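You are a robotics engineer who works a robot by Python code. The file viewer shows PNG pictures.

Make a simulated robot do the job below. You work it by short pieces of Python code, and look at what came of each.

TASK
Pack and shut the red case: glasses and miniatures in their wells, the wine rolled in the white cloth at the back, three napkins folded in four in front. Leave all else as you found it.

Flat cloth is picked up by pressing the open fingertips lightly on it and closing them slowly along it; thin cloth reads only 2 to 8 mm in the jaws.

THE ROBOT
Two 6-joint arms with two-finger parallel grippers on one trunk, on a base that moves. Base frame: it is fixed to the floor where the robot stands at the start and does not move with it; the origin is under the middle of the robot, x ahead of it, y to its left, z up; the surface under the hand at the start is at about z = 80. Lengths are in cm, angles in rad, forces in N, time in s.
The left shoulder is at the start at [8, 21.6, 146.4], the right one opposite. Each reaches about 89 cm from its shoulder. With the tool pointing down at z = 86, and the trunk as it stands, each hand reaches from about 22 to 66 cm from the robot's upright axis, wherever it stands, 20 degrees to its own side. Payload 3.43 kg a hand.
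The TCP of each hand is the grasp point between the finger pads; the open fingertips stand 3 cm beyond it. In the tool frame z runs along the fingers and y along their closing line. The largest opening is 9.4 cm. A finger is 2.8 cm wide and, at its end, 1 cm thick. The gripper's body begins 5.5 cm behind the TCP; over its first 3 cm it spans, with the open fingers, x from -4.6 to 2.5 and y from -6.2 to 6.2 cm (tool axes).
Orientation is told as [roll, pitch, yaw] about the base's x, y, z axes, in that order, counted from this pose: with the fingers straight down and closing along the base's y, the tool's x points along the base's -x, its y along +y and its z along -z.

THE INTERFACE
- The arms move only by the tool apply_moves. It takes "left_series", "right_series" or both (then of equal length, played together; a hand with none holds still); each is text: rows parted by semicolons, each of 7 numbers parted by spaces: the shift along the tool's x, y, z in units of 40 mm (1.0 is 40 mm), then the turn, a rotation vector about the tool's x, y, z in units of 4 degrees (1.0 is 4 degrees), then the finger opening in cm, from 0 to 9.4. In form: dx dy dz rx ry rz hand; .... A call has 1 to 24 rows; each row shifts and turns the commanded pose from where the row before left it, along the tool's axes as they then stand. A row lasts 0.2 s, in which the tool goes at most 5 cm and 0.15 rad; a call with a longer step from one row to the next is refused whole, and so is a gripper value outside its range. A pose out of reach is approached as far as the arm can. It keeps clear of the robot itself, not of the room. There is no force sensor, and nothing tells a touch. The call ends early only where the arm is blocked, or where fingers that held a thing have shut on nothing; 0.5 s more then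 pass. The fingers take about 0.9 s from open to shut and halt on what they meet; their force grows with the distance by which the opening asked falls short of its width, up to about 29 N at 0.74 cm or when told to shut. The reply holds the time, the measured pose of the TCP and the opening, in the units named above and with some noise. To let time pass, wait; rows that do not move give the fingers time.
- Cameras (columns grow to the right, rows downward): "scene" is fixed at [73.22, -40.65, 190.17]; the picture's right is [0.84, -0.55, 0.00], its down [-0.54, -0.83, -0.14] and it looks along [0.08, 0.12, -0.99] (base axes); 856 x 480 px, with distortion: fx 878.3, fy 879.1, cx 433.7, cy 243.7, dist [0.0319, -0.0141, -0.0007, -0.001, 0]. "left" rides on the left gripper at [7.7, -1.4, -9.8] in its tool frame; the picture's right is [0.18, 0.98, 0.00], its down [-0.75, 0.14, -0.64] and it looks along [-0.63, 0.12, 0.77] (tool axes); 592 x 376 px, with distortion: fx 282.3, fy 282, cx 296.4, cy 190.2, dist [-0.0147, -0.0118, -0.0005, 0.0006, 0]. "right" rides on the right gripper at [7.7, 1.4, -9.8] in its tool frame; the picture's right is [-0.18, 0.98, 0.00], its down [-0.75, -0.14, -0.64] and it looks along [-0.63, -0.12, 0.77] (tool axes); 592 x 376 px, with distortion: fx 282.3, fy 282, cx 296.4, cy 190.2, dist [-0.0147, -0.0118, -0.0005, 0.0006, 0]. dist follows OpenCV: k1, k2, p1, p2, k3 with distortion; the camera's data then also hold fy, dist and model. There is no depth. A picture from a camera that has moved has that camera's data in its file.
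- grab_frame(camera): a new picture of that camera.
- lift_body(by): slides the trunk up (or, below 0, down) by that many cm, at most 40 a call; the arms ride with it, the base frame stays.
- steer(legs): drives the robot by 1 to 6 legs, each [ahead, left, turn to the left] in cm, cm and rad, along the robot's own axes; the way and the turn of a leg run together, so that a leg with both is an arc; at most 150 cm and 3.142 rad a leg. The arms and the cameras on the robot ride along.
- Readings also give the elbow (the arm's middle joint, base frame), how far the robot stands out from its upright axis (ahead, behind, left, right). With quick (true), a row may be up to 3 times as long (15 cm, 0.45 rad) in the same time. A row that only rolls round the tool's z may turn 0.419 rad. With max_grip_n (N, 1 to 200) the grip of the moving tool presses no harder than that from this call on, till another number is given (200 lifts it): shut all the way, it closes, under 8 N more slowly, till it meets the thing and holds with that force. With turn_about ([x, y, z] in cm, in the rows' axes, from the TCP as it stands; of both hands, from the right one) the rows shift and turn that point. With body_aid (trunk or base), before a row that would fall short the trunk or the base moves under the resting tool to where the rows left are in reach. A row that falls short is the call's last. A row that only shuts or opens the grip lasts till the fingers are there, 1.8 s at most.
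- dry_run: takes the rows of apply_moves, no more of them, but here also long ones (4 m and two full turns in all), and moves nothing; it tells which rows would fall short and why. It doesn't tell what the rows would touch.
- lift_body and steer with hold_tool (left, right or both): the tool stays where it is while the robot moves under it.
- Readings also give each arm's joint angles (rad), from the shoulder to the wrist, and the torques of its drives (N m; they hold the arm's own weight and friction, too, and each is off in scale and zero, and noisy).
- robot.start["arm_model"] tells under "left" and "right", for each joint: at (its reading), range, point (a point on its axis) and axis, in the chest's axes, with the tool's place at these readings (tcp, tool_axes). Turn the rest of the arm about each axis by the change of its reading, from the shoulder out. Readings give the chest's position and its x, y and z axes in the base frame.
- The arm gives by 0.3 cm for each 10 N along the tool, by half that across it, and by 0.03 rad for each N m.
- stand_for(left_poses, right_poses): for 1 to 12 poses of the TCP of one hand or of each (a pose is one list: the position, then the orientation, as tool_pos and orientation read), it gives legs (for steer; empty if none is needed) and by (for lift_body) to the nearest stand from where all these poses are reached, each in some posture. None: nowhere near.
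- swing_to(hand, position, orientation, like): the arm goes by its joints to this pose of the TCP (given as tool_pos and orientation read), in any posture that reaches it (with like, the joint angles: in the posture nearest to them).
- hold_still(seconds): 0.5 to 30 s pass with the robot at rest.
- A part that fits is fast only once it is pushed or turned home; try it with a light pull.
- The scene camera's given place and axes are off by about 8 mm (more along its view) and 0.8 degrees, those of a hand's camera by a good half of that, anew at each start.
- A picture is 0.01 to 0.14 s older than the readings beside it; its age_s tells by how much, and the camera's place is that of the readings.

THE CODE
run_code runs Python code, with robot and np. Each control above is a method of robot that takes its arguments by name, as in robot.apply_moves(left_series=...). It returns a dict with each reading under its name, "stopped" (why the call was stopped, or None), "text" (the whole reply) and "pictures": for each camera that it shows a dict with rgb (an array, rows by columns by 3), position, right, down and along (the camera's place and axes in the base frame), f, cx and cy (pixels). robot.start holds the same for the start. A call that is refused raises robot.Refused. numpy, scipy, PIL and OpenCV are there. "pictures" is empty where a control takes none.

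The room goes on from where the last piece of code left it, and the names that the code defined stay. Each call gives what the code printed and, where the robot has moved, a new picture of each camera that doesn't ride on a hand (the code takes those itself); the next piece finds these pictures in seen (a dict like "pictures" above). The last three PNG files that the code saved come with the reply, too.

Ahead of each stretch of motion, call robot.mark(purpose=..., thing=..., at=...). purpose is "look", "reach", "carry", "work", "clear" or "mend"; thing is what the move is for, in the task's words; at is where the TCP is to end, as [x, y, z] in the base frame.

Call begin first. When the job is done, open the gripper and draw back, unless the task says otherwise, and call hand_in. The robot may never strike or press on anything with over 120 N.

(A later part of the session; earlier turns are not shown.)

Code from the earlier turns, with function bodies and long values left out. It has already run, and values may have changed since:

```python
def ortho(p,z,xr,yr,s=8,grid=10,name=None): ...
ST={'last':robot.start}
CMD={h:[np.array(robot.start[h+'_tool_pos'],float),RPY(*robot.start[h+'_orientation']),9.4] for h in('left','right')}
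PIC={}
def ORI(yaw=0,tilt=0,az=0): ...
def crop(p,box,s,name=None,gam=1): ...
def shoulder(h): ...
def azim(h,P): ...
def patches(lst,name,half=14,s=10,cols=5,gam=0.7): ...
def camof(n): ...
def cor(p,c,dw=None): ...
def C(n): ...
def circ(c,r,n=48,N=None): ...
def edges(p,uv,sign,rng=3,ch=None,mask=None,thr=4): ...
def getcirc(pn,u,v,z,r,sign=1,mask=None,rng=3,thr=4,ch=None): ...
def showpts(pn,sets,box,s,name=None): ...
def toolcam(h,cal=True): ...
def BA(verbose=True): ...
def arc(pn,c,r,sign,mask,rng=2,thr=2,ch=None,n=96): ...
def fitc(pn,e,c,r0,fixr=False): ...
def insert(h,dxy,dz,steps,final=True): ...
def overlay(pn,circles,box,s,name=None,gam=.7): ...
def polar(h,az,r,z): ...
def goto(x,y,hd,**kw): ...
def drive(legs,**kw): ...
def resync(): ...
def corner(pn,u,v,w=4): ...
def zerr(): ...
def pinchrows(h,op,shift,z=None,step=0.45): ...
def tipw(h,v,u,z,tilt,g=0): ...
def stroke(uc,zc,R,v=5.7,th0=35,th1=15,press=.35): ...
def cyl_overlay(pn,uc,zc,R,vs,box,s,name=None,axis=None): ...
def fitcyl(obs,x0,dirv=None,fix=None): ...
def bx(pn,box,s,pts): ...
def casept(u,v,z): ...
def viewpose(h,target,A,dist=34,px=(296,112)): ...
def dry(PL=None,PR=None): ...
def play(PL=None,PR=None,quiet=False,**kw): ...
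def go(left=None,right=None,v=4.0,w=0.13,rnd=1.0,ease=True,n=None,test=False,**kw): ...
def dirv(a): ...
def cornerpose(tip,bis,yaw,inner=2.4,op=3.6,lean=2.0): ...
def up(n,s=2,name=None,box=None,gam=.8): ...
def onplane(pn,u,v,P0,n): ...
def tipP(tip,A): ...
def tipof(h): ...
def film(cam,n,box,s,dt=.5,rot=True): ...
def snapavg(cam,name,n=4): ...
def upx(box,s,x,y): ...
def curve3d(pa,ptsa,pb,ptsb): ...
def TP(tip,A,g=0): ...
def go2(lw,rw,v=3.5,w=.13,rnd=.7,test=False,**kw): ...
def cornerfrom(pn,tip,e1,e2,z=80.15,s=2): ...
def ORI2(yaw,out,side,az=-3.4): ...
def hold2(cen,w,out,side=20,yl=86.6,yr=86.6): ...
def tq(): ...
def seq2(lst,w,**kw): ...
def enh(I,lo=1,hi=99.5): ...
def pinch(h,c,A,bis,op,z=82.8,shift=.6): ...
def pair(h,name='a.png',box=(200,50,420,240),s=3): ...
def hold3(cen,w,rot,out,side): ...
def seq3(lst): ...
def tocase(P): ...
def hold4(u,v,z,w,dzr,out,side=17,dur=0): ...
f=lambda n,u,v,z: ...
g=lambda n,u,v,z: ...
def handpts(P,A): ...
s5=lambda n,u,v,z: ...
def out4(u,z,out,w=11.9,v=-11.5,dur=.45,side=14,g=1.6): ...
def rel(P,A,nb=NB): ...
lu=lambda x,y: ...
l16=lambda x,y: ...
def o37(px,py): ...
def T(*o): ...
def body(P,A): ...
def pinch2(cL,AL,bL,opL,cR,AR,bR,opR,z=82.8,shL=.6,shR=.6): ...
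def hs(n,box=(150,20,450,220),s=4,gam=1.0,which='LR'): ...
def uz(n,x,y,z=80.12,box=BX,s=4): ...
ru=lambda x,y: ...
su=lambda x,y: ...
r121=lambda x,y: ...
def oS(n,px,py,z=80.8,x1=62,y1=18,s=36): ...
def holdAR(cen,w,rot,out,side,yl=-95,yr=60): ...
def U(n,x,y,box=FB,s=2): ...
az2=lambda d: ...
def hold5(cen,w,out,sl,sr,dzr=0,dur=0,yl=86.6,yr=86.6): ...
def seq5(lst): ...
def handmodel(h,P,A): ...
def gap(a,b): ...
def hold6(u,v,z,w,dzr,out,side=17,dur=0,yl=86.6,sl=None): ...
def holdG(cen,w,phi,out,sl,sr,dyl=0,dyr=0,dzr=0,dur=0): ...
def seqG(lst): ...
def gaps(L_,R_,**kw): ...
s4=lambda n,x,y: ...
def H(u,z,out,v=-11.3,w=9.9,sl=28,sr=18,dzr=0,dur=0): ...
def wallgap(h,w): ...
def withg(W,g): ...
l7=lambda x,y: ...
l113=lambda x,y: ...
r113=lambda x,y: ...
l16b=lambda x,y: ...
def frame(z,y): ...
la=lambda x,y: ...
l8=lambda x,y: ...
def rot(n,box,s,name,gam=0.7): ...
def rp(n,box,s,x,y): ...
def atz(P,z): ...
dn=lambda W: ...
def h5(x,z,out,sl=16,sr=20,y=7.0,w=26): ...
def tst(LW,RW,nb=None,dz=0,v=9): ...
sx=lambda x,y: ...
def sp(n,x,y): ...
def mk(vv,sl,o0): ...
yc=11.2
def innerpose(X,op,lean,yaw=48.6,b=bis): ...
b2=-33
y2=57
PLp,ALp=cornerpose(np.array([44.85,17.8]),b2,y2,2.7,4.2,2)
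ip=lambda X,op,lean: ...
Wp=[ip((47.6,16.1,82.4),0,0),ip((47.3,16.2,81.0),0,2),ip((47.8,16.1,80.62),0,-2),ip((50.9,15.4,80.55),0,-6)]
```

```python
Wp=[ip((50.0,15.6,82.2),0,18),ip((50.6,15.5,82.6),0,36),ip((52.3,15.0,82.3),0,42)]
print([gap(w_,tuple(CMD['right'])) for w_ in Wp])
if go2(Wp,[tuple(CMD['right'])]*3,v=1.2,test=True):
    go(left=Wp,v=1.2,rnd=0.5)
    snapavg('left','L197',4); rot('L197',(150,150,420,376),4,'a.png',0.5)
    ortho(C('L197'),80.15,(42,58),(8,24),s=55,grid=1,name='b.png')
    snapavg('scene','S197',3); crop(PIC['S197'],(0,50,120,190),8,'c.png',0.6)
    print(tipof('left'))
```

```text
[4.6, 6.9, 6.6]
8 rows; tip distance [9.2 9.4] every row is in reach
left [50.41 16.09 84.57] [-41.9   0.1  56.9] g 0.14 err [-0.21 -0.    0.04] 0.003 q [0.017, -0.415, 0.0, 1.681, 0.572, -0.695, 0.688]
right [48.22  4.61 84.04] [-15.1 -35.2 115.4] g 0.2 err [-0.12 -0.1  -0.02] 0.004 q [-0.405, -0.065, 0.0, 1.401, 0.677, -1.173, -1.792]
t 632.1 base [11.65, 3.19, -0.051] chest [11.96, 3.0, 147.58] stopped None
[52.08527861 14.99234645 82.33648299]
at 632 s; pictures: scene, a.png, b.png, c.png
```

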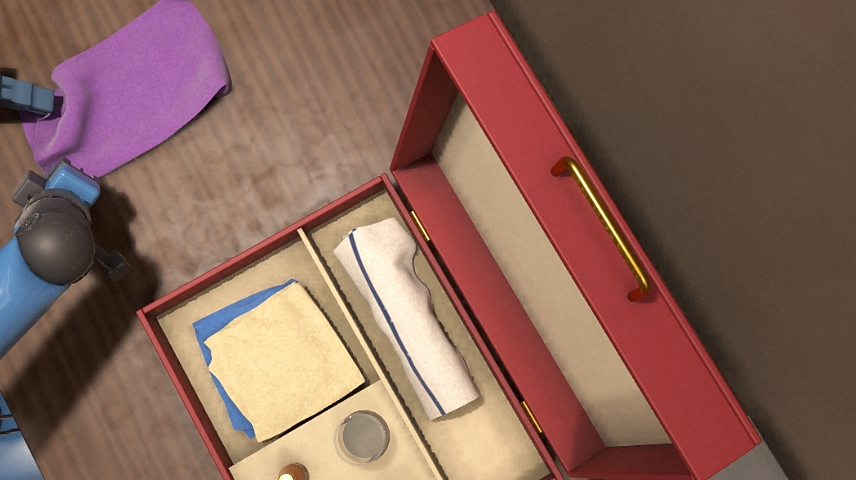

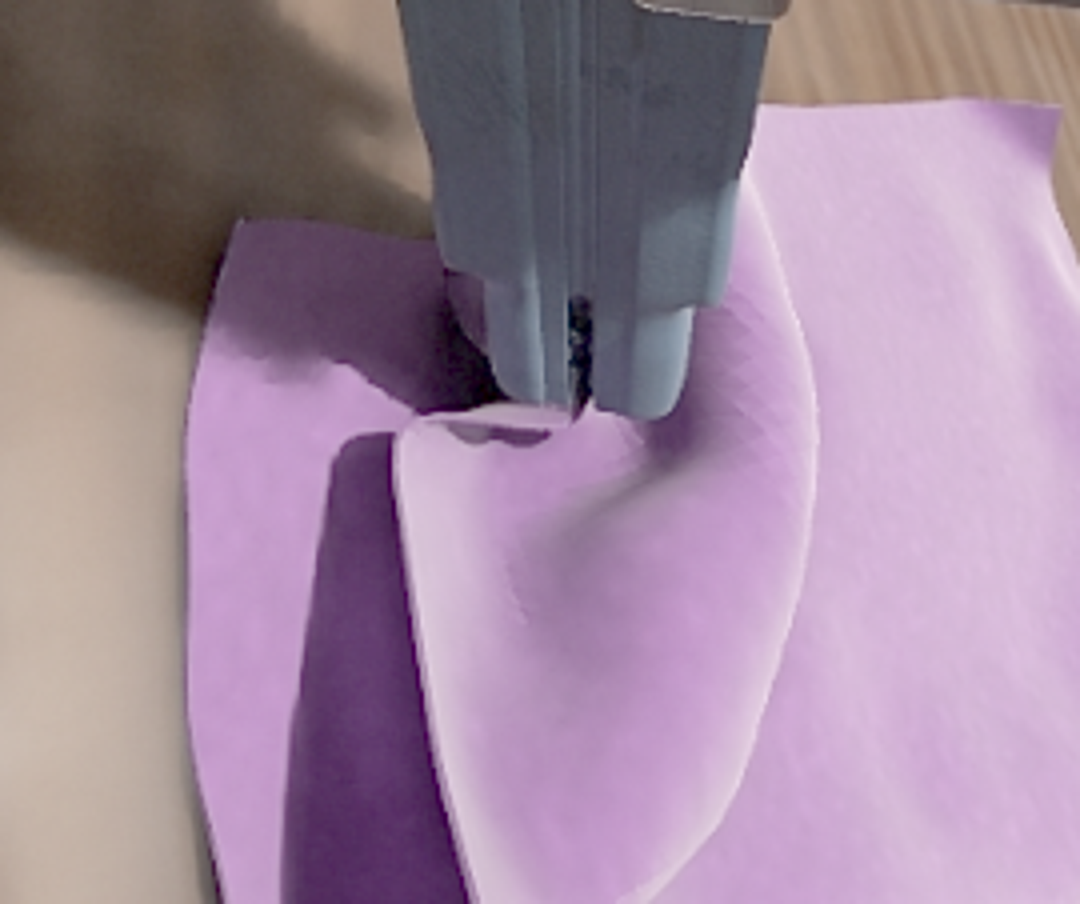

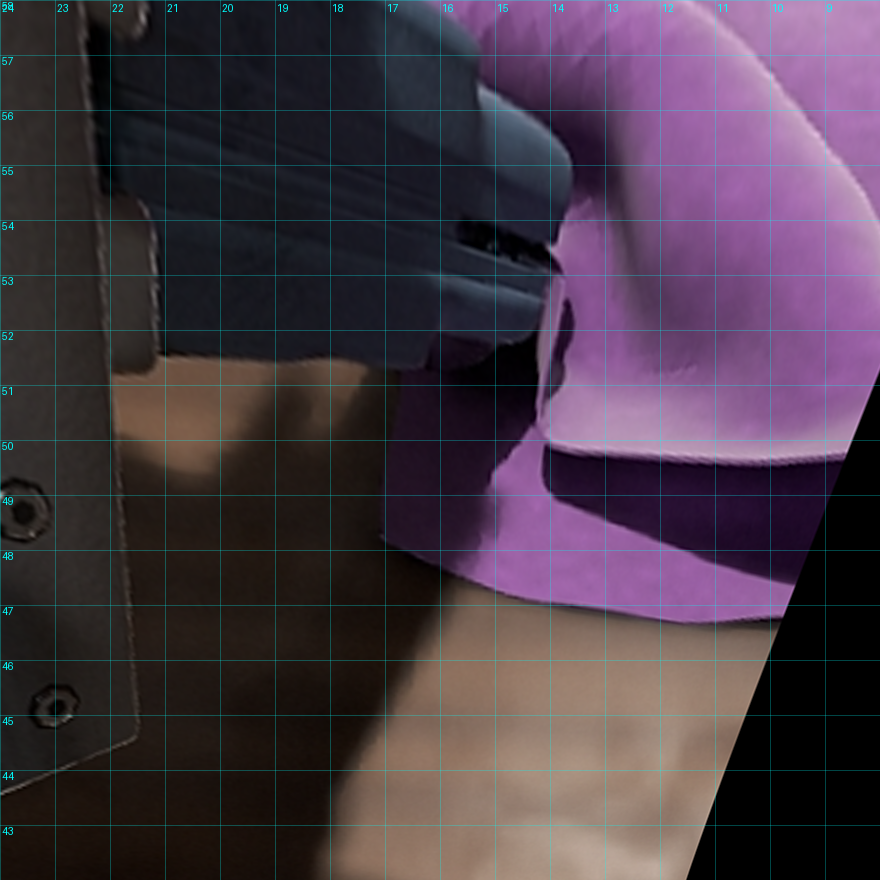

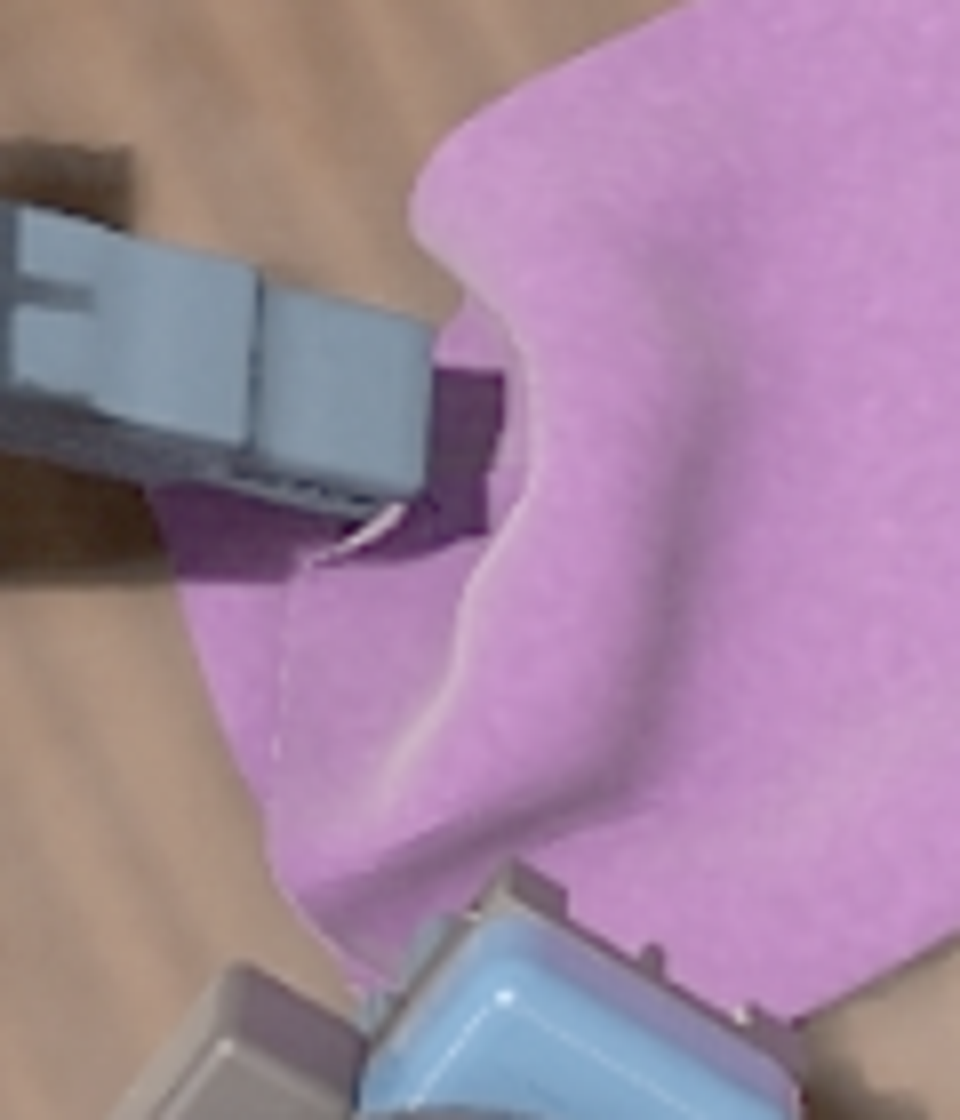

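```python
X=np.array([51.3,15.7,79.95])
Wp=[ip((51.3,15.7,81.4),0,26),ip((51.3,15.7,80.75),0,10),ip(X+[0,0,0.35],0,0),ip(X,0,-3)]
print([gap(w_,tuple(CMD['right'])) for w_ in Wp])
rowsO=[ip(X,o_,-3-o_*0.5) for o_ in np.arange(0.7,5.7,0.7)]+[ip(X,5.6,-3),ip(X,5.6,0),ip(X,5.6,1.5)]
print([gap(w_,tuple(CMD['right'])) for w_ in rowsO])
if 'fall short' not in dry(Wp+rowsO,[tuple(CMD['right'])]*len(Wp+rowsO)):
    robot.mark(purpose='mend',thing='purple napkin: top corner down, pinch both layers',at=[51.3,15.7,83])
    go(left=Wp,v=0.9,rnd=0.5,quiet=True)
    play(rowsO,None)
    snapavg('left','L198',6); rot('L198',(180,170,400,376),5,'a.png',0.5)
    ortho(C('L198'),80.3,(42,56),(9,23),s=62,grid=1,name='b.png')
    snapavg('scene','S198',3); crop(PIC['S198'],(0,50,120,190),8,'c.png',0.6)
```

```text
[5.3, 2.7, 0.8, 0.6]
[0.6, 0.7, 0.9, 1.1, 1.3, 1.6, 1.8, 2.1, 2.5, 2.8, 3.1]
left [48.77 17.23 83.14] [-1.6 -0.2 57.1] g 5.58 err [-0.12 -0.04  0.26] 0.005 q [-0.19, -0.183, 0.0, 1.628, 0.005, -1.417, 1.236]
right [48.18  4.6  84.06] [-15.1 -35.2 115.4] g 0.2 err [-0.16 -0.11 -0.  ] 0.004 q [-0.405, -0.065, 0.0, 1.401, 0.677, -1.173, -1.792]
t 636.6 base [11.65, 3.19, -0.051] chest [11.89, 2.99, 147.58] stopped None
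at 637 s; pictures: scene, a.png, b.png, c.png
```

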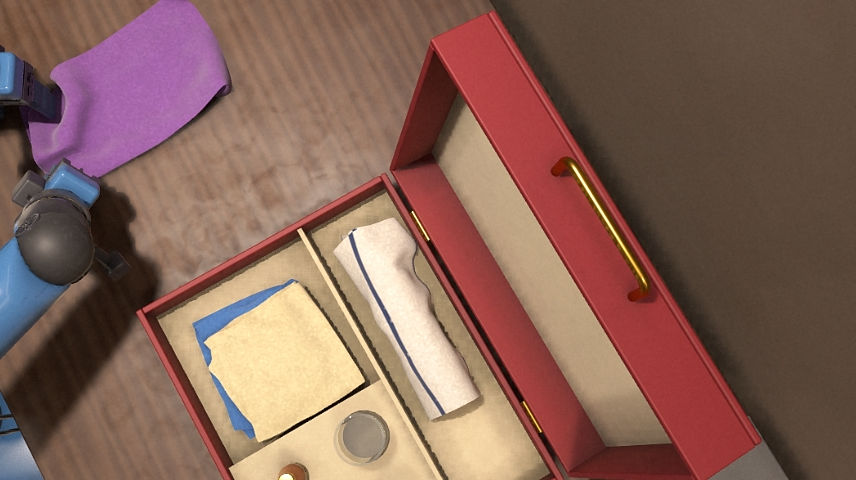

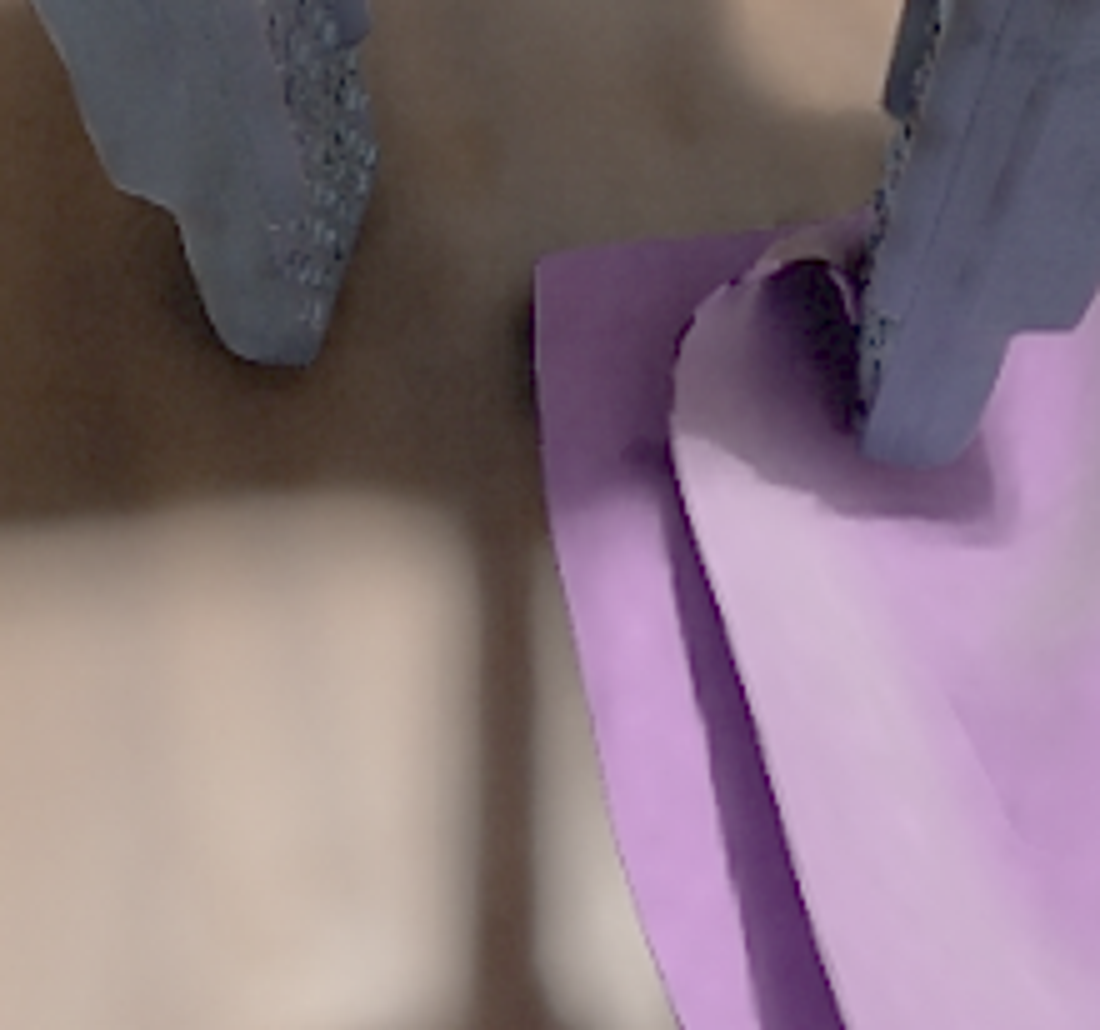

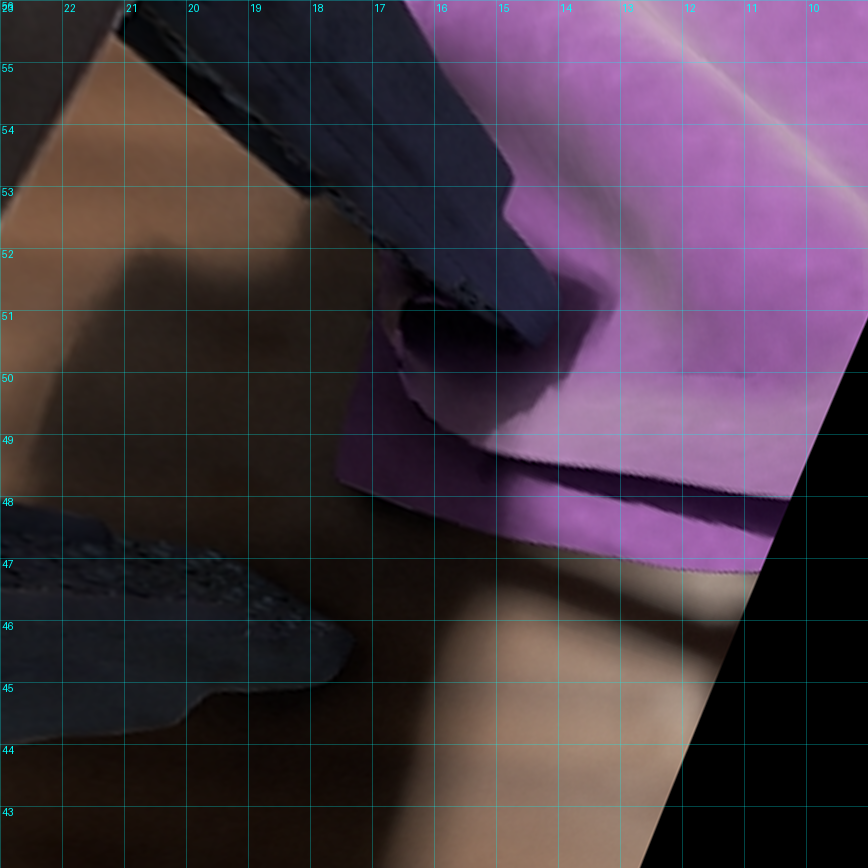

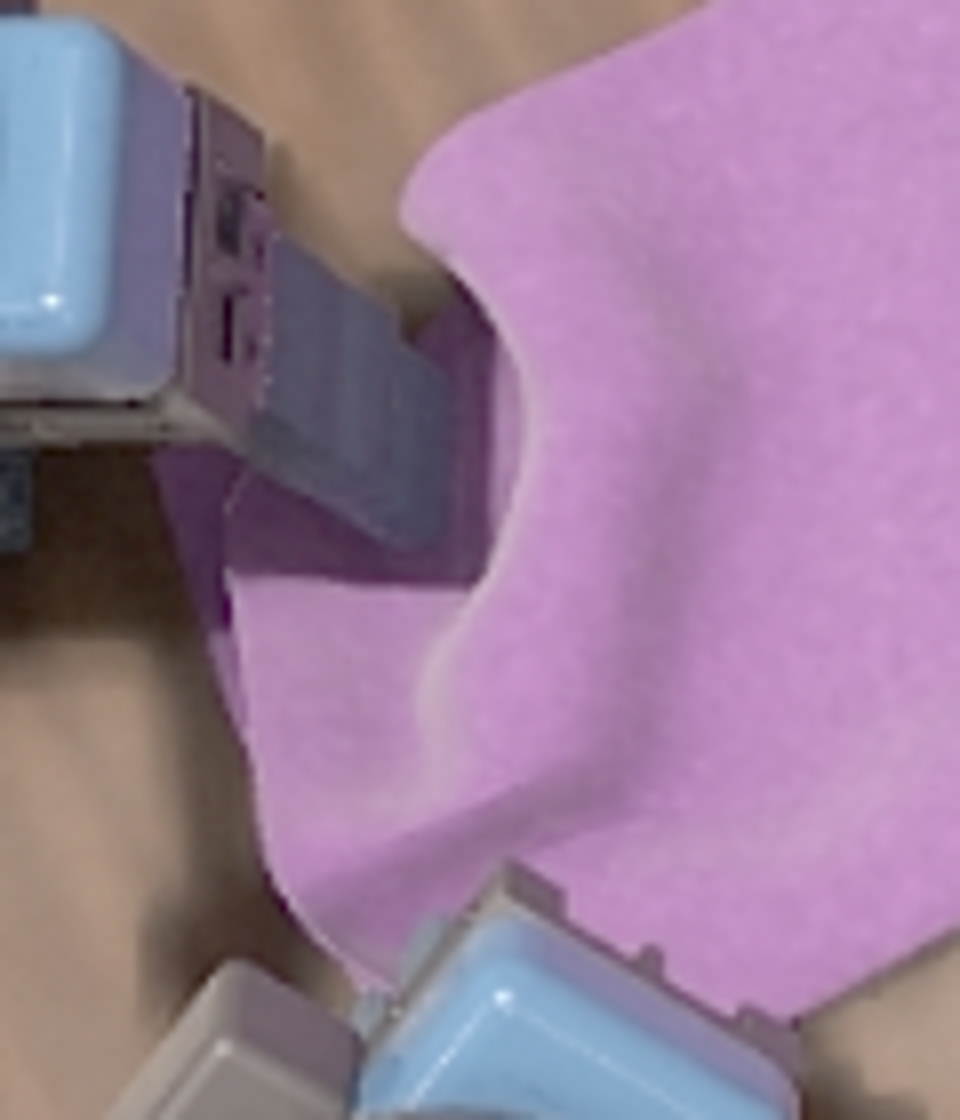

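```python
def outerpose(Y,op,lean):
    A=ORI(y2,lean,b2); e=A[:,1]*np.sign(A[:,1]@dirv(b2))
    return (np.array(Y,float)-3*A[:,2]+e*op/2,A,op)
Y=X-dirv(b2)*2.3; Y[2]=79.85
up_=[ip(X+[0,0,1.2],5.6,2),ip(X+[0,0,1.25],4.5,2),ip(X+[0,0,1.25],3.4,3),ip(X+[0,0,1.25],2.3,4),ip(X+[0,0,1.25],2.3,4)]
dn_=[outerpose(Y+[0,0,dz],2.3,4) for dz in (0.7,0.3,0.0,0.0)]
op_=[outerpose(Y,o_,l_) for o_,l_ in ((2.7,3.5),(3.1,3),(3.5,2.7),(3.9,2.4),(3.9,2.4))]
print([gap(w_,tuple(CMD['right'])) for w_ in up_+dn_+op_])
play(up_+dn_,None)
snapavg('left','L199',4); rot('L199',(180,170,400,376),5,'a.png',0.5)
```

```text
[3.5, 3.1, 2.9, 2.7, 2.7, 2.6, 2.5, 2.4, 2.4, 2.1, 1.8, 1.6, 1.4, 1.4]
left [50.03 16.4  83.24] [-3.8 -0.3 57.1] g 2.26 err [-0.13 -0.04  0.32] 0.007 q [-0.199, -0.164, 0.0, 1.613, 0.017, -1.384, 1.243]
right [48.15  4.6  84.07] [-15.1 -35.2 115.4] g 0.2 err [-0.19 -0.11  0.01] 0.004 q [-0.405, -0.065, 0.0, 1.401, 0.677, -1.173, -1.792]
t 638.5 base [11.65, 3.19, -0.051] chest [11.85, 2.99, 147.6] stopped None
at 639 s; pictures: scene, a.png
```

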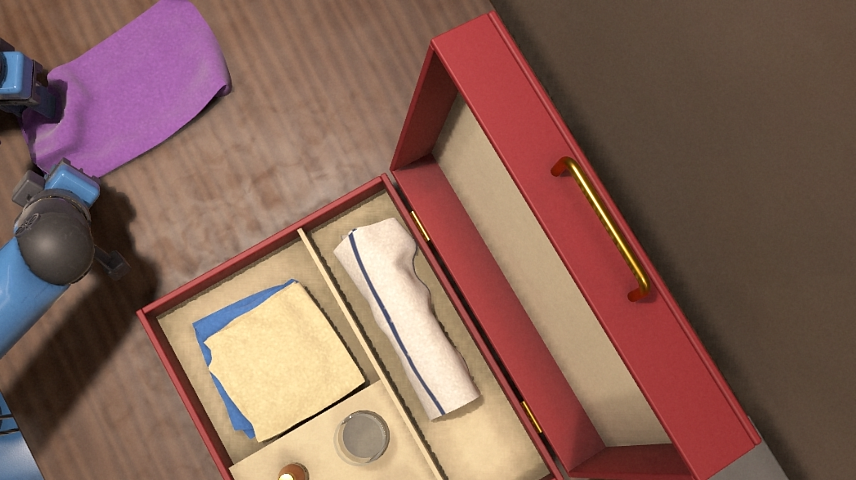

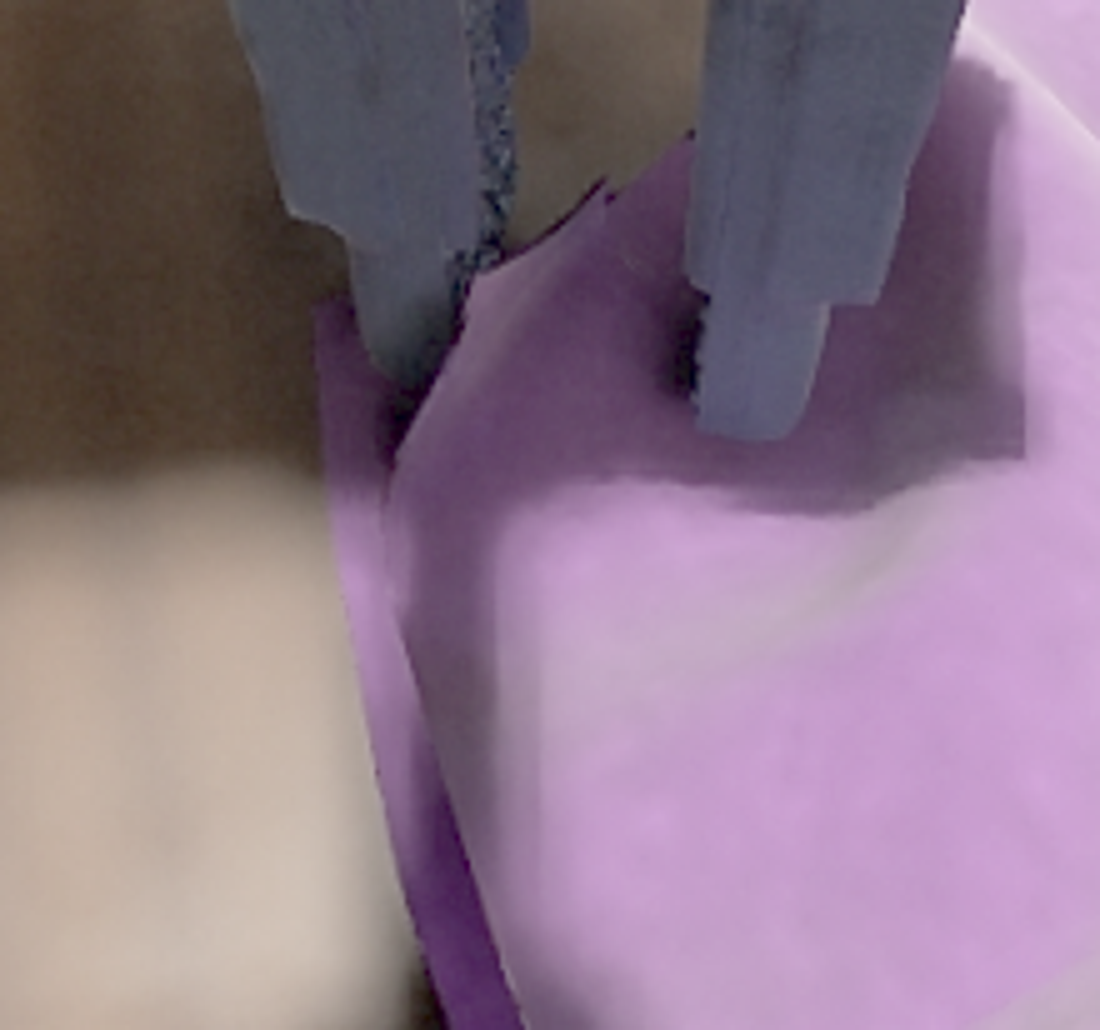

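```python
op_=[outerpose(Y,o_,l_) for o_,l_ in ((2.7,3.5),(3.1,3),(3.5,2.7),(3.9,2.4),(4.3,2.2),(4.6,2.1),(4.6,2.1))]
print([gap(w_,tuple(CMD['right'])) for w_ in op_])
play(op_,None)
snapavg('left','L200',6); rot('L200',(180,170,400,376),5,'a.png',0.5)
ortho(C('L200'),80.3,(43,57),(9,23),s=62,grid=1,name='b.png')
snapavg('scene','S200',3); crop(PIC['S200'],(0,50,120,190),8,'c.png',0.6)
```

```text
[2.1, 1.8, 1.6, 1.4, 1.1, 1.0, 1.0]
left [51.01 15.74 83.22] [-2.  -0.2 57.2] g 4.62 err [-0.2  -0.02  0.29] 0.005 q [-0.218, -0.119, 0.0, 1.569, 0.007, -1.415, 1.265]
right [48.17  4.62 84.07] [-15.1 -35.2 115.4] g 0.2 err [-0.17 -0.09  0.01] 0.004 q [-0.405, -0.065, 0.0, 1.401, 0.677, -1.173, -1.792]
t 640.1 base [11.65, 3.19, -0.051] chest [11.87, 3.01, 147.58] stopped None
at 640 s; pictures: scene, a.png, b.png, c.png
```

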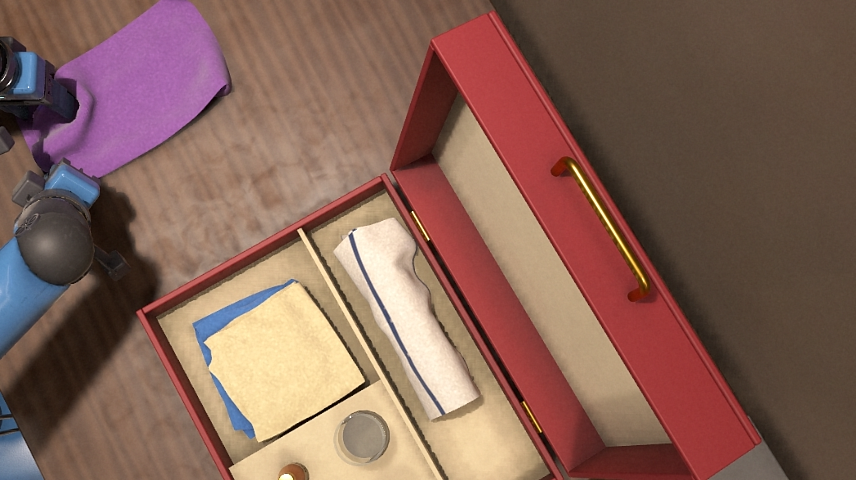

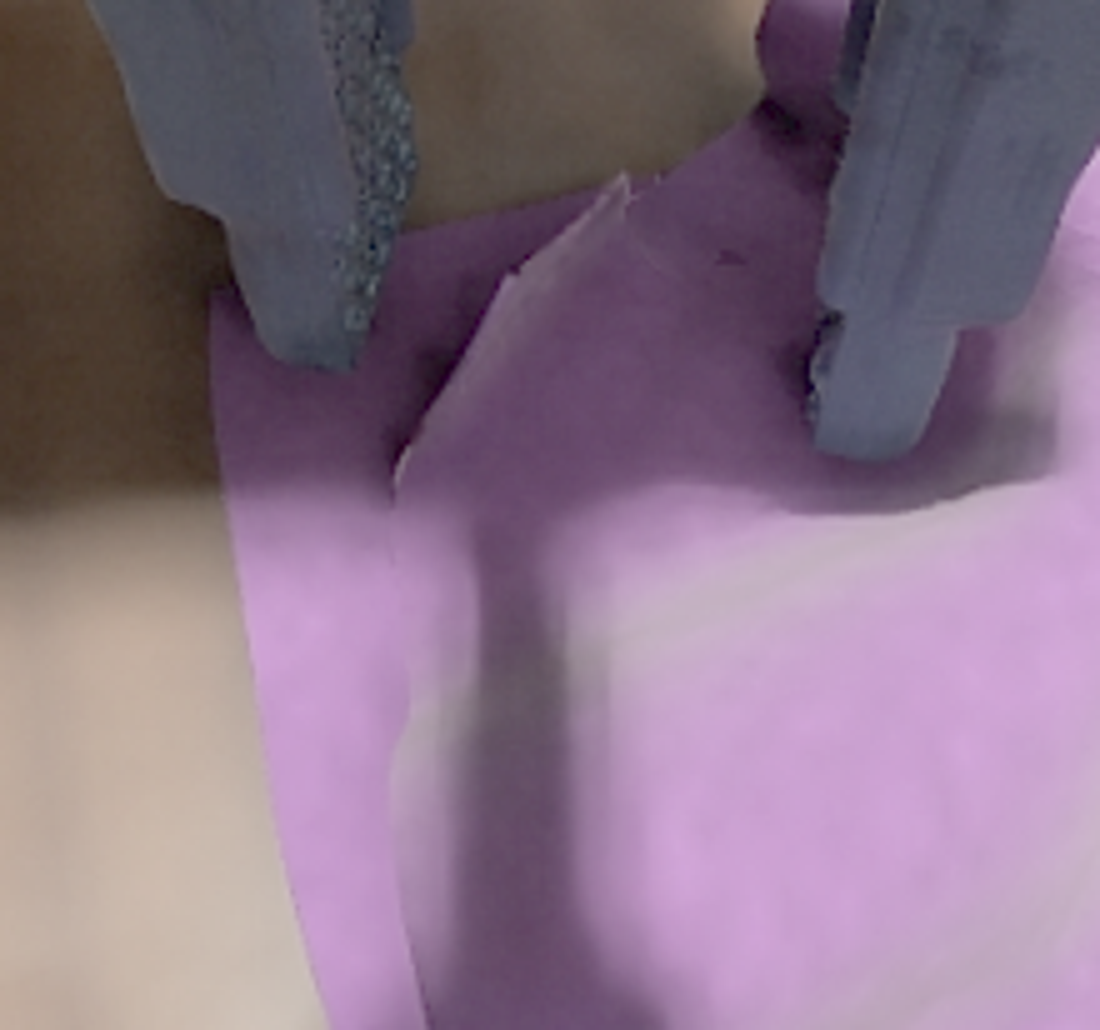

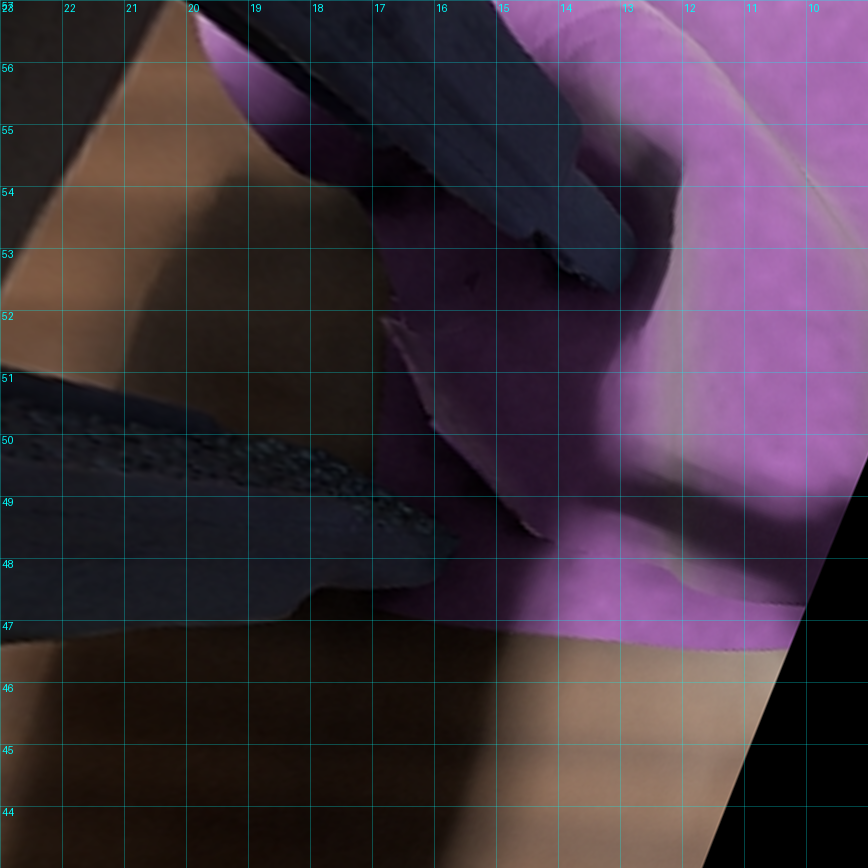

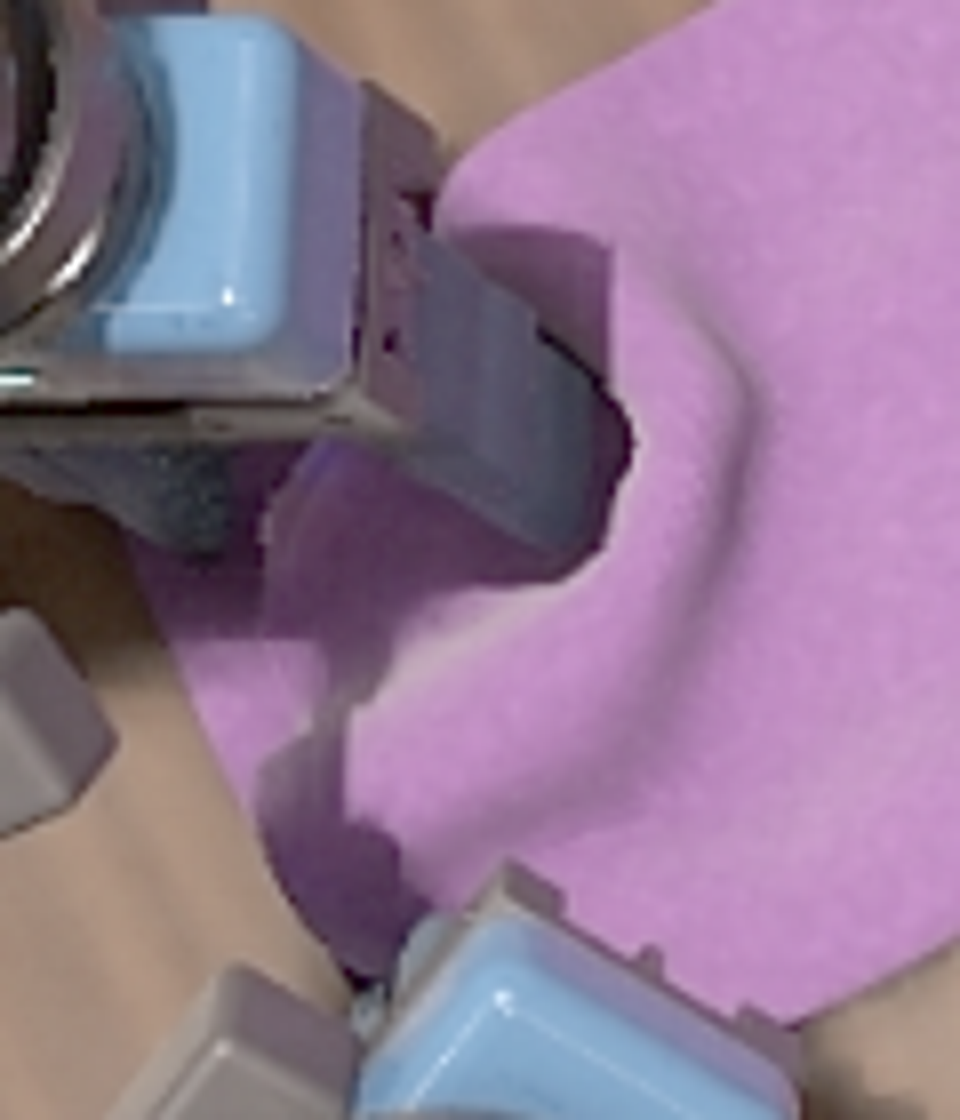

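```python
X2=Y+dirv(b2)*4.6; X2[2]=79.95
rowsO=[ip(X2,4.6,-1),ip(X2,4.8,-4),ip(X2,5.6,-5),ip(X2,6.4,-5),ip(X2,7.2,-5),ip(X2,7.4,-3),ip(X2,7.4,0.8),ip(X2,7.4,0.8)]
print([gap(w_,tuple(CMD['right'])) for w_ in rowsO])
assert 'fall short' not in dry(rowsO,[tuple(CMD['right'])]*len(rowsO))
play(rowsO,None)
snapavg('left','L201',6); rot('L201',(160,170,420,376),4,'a.png',0.5)
ortho(C('L201'),80.3,(43,57),(9,23),s=62,grid=1,name='b.png')
```

```text
[0.6, 0.7, 0.6, 0.6, 0.9, 1.3, 2.0, 2.0]
left [50.03 16.42 83.09] [-1.1 -0.4 57. ] g 7.24 err [-0.06 -0.07  0.19] 0.009 q [-0.209, -0.14, 0.0, 1.587, 0.0, -1.426, 1.255]
right [48.16  4.61 84.08] [-15.1 -35.2 115.4] g 0.2 err [-0.18 -0.1   0.02] 0.004 q [-0.405, -0.065, 0.0, 1.401, 0.677, -1.173, -1.792]
t 641.9 base [11.65, 3.19, -0.051] chest [11.85, 3.01, 147.58] stopped None
at 642 s; pictures: scene, a.png, b.png
```

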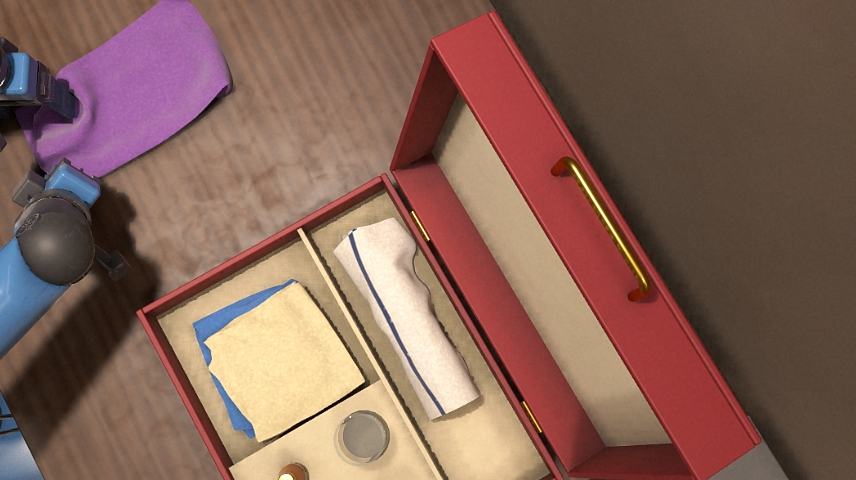

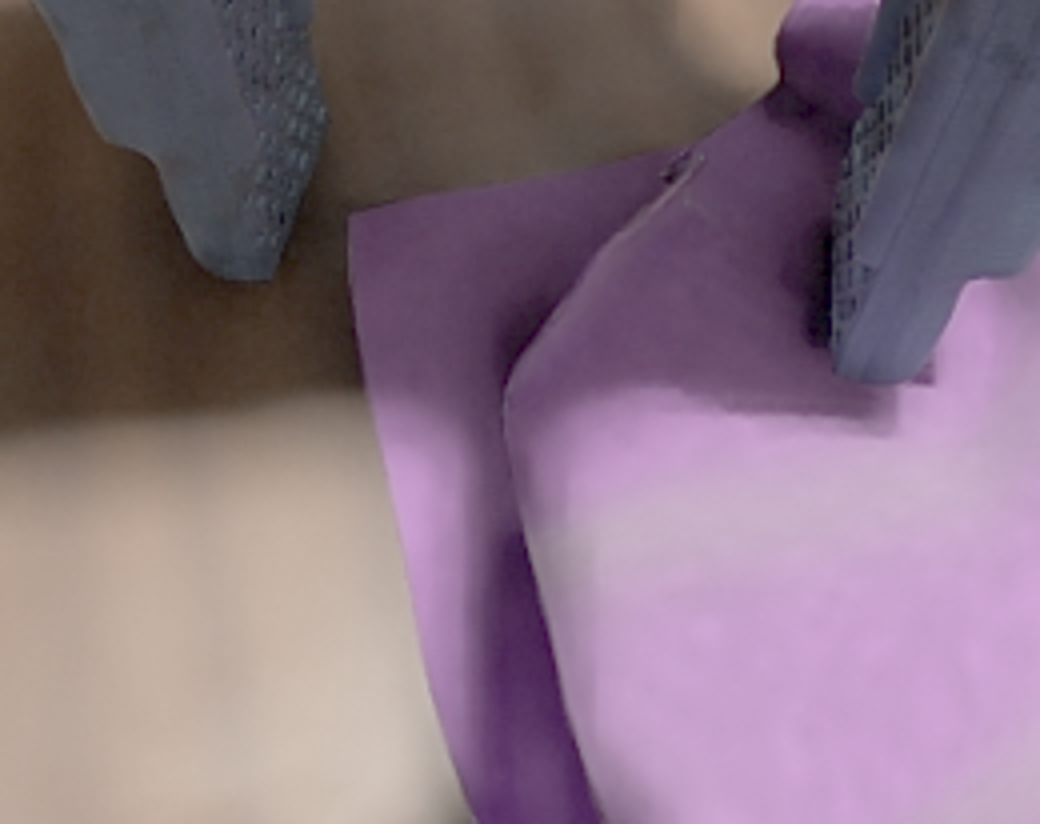

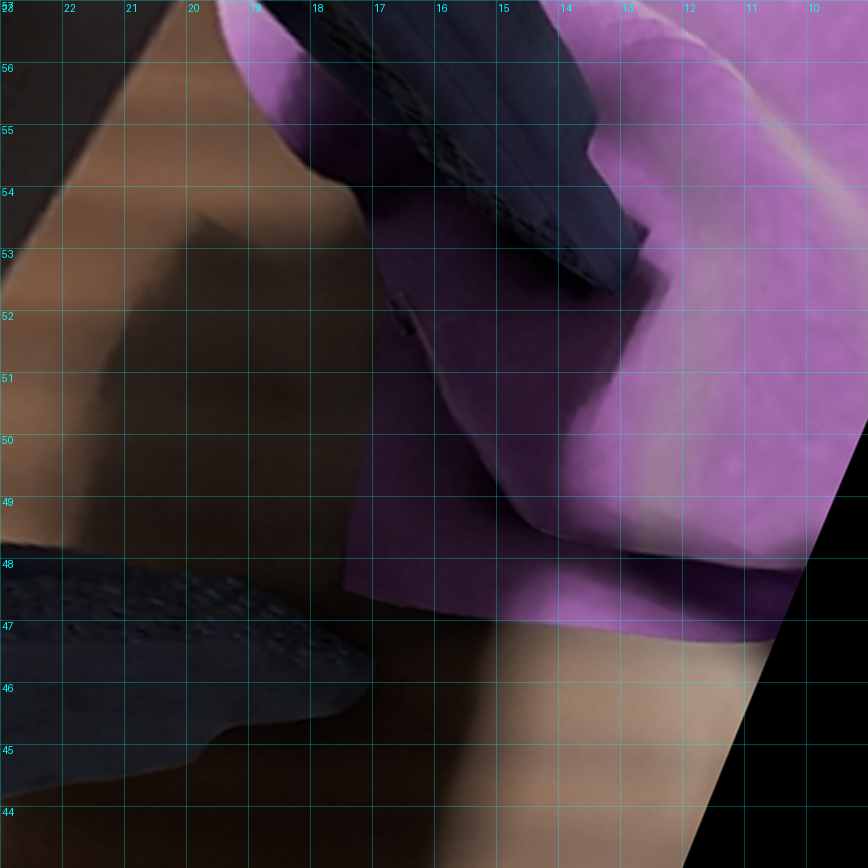

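```python
play(pinchrows('left',7.4,dirv(b2)*1.0,82.72,step=0.55),None)
snapavg('left','L202',4); rot('L202',(160,150,420,376),4,'a.png',0.5)
snapavg('scene','S202',3); crop(PIC['S202'],(0,50,120,190),8,'c.png',0.6)
print(tipof('left'),tipof('right'))
```

```text
left [50.85 15.9  83.15] [-0.8 -0.2 56.9] g 0.28 err [-0.08 -0.04  0.43] 0.004 q [-0.218, -0.112, 0.0, 1.56, 0.002, -1.435, 1.262]
right [48.15  4.59 84.08] [-15.1 -35.2 115.4] g 0.2 err [-0.19 -0.12  0.02] 0.004 q [-0.405, -0.065, 0.0, 1.401, 0.677, -1.173, -1.792]
t 648.4 base [11.65, 3.19, -0.051] chest [11.84, 2.97, 147.58] stopped None
[50.89009604 15.88459948 80.15030749] [48.14166658  6.43303735 81.71290391]
at 648 s; pictures: scene, a.png, c.png
```

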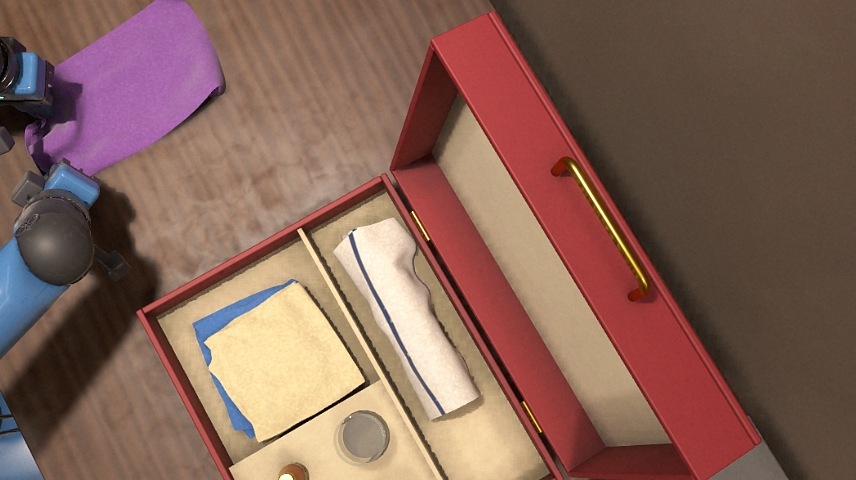

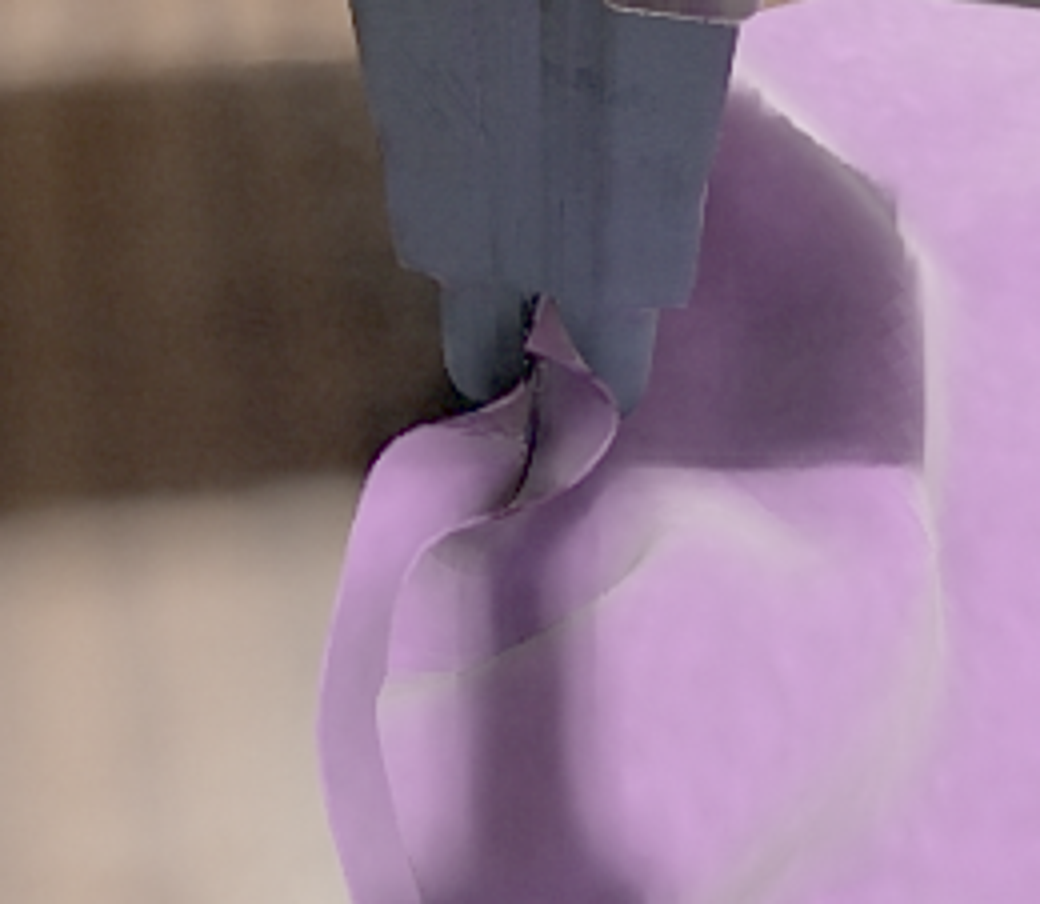

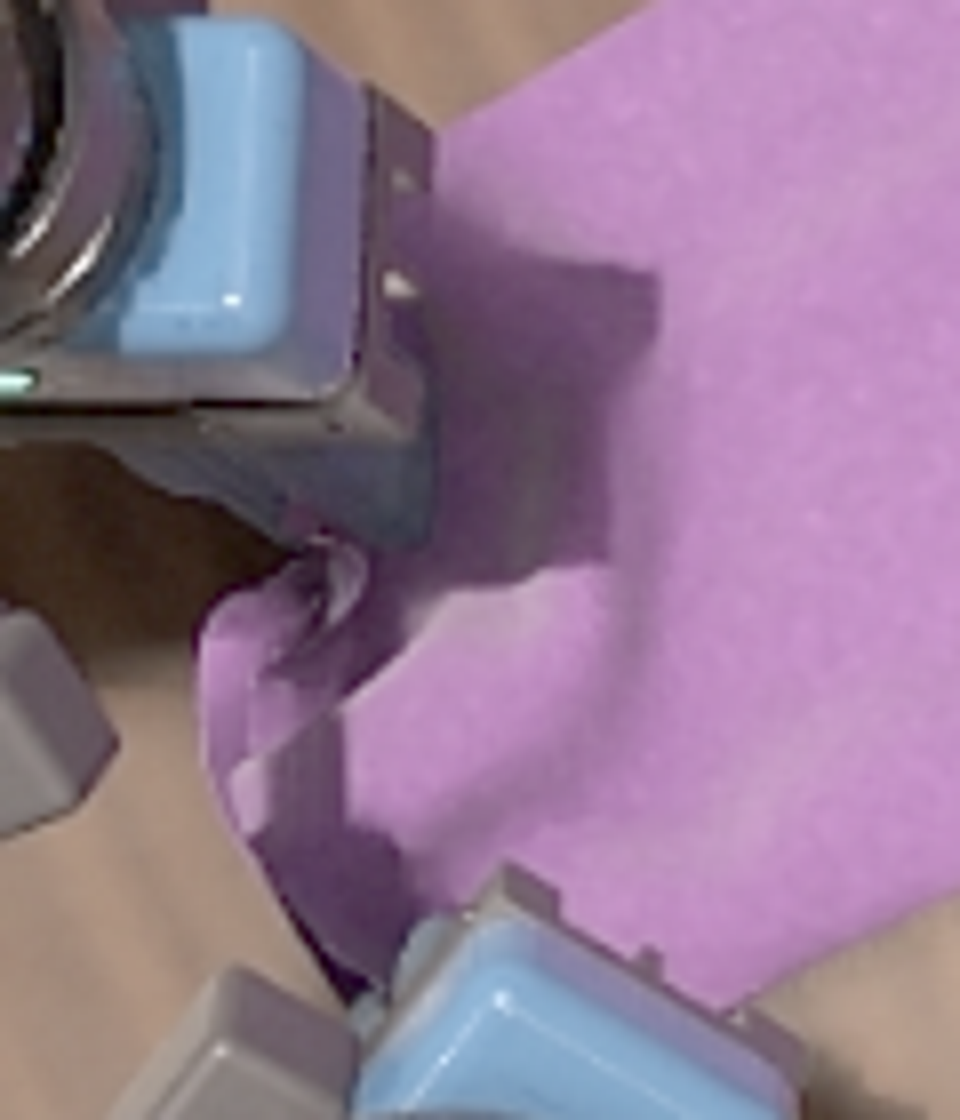

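```python
UP2=[((50.3,yc,85),9.5,86.6,-2,5,36,-26,22,1.5,-1.8),((53.5,yc,93),9.5,86.6,6,12,31,-16,14,1.8,-1),((56,yc-1,101.5),9.6,86.6,19,18,26,-7,5,2,0),((57,yc-4,108.5),9.7,86.6,30,23,21,0,0,2,0),((56.5,2,111.5),9.7,86.6,34,25,18,0,0,2,0)]
Lu,Ru=seqG(UP2); print(gaps(Lu,Ru))
if go2(Lu,Ru,v=3.2,test=True):
    robot.mark(purpose='carry',thing='purple napkin, folded in half, to the front compartment',at=[56.5,2,114])
    go2(Lu,Ru,v=3.2)
    snapavg('left','L203',3); rot('L203',(150,150,370,376),4,'a.png',0.5)
    snapavg('right','R203',3); rot('R203',(130,130,350,376),4,'b.png',0.6)
    snapavg('scene','S203',2); crop(PIC['S203'],(0,0,220,260),4,'c.png',0.7)
```

```text
[1.2, 1.7, 2.1, 2.4, 2.8, 3.2, 3.3, 3.4, 3.7, 3.7, 3.4, 3.3]
13 rows; tip distance [9.7 9.9] every row is in reach
13 rows; tip distance [9.7 9.9] every row is in reach
left [ 55.2    8.19 113.84] [-36.8  20.6  72. ] g 0.26 err [-0.15 -0.01  0.09] 0.003 q [-0.22, -0.134, 0.0, 2.423, 0.314, -1.621, 1.772]
right [ 54.33  -3.71 115.85] [-35.4 -14.9  97.1] g 0.2 err [-0.23 -0.04 -0.02] 0.004 q [-0.421, -0.056, 0.0, 2.452, 0.063, -1.733, -1.208]
t 651.6 base [11.65, 3.19, -0.051] chest [12.0, 3.06, 147.58] stopped None
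at 653 s; pictures: scene, a.png, b.png, c.png
```

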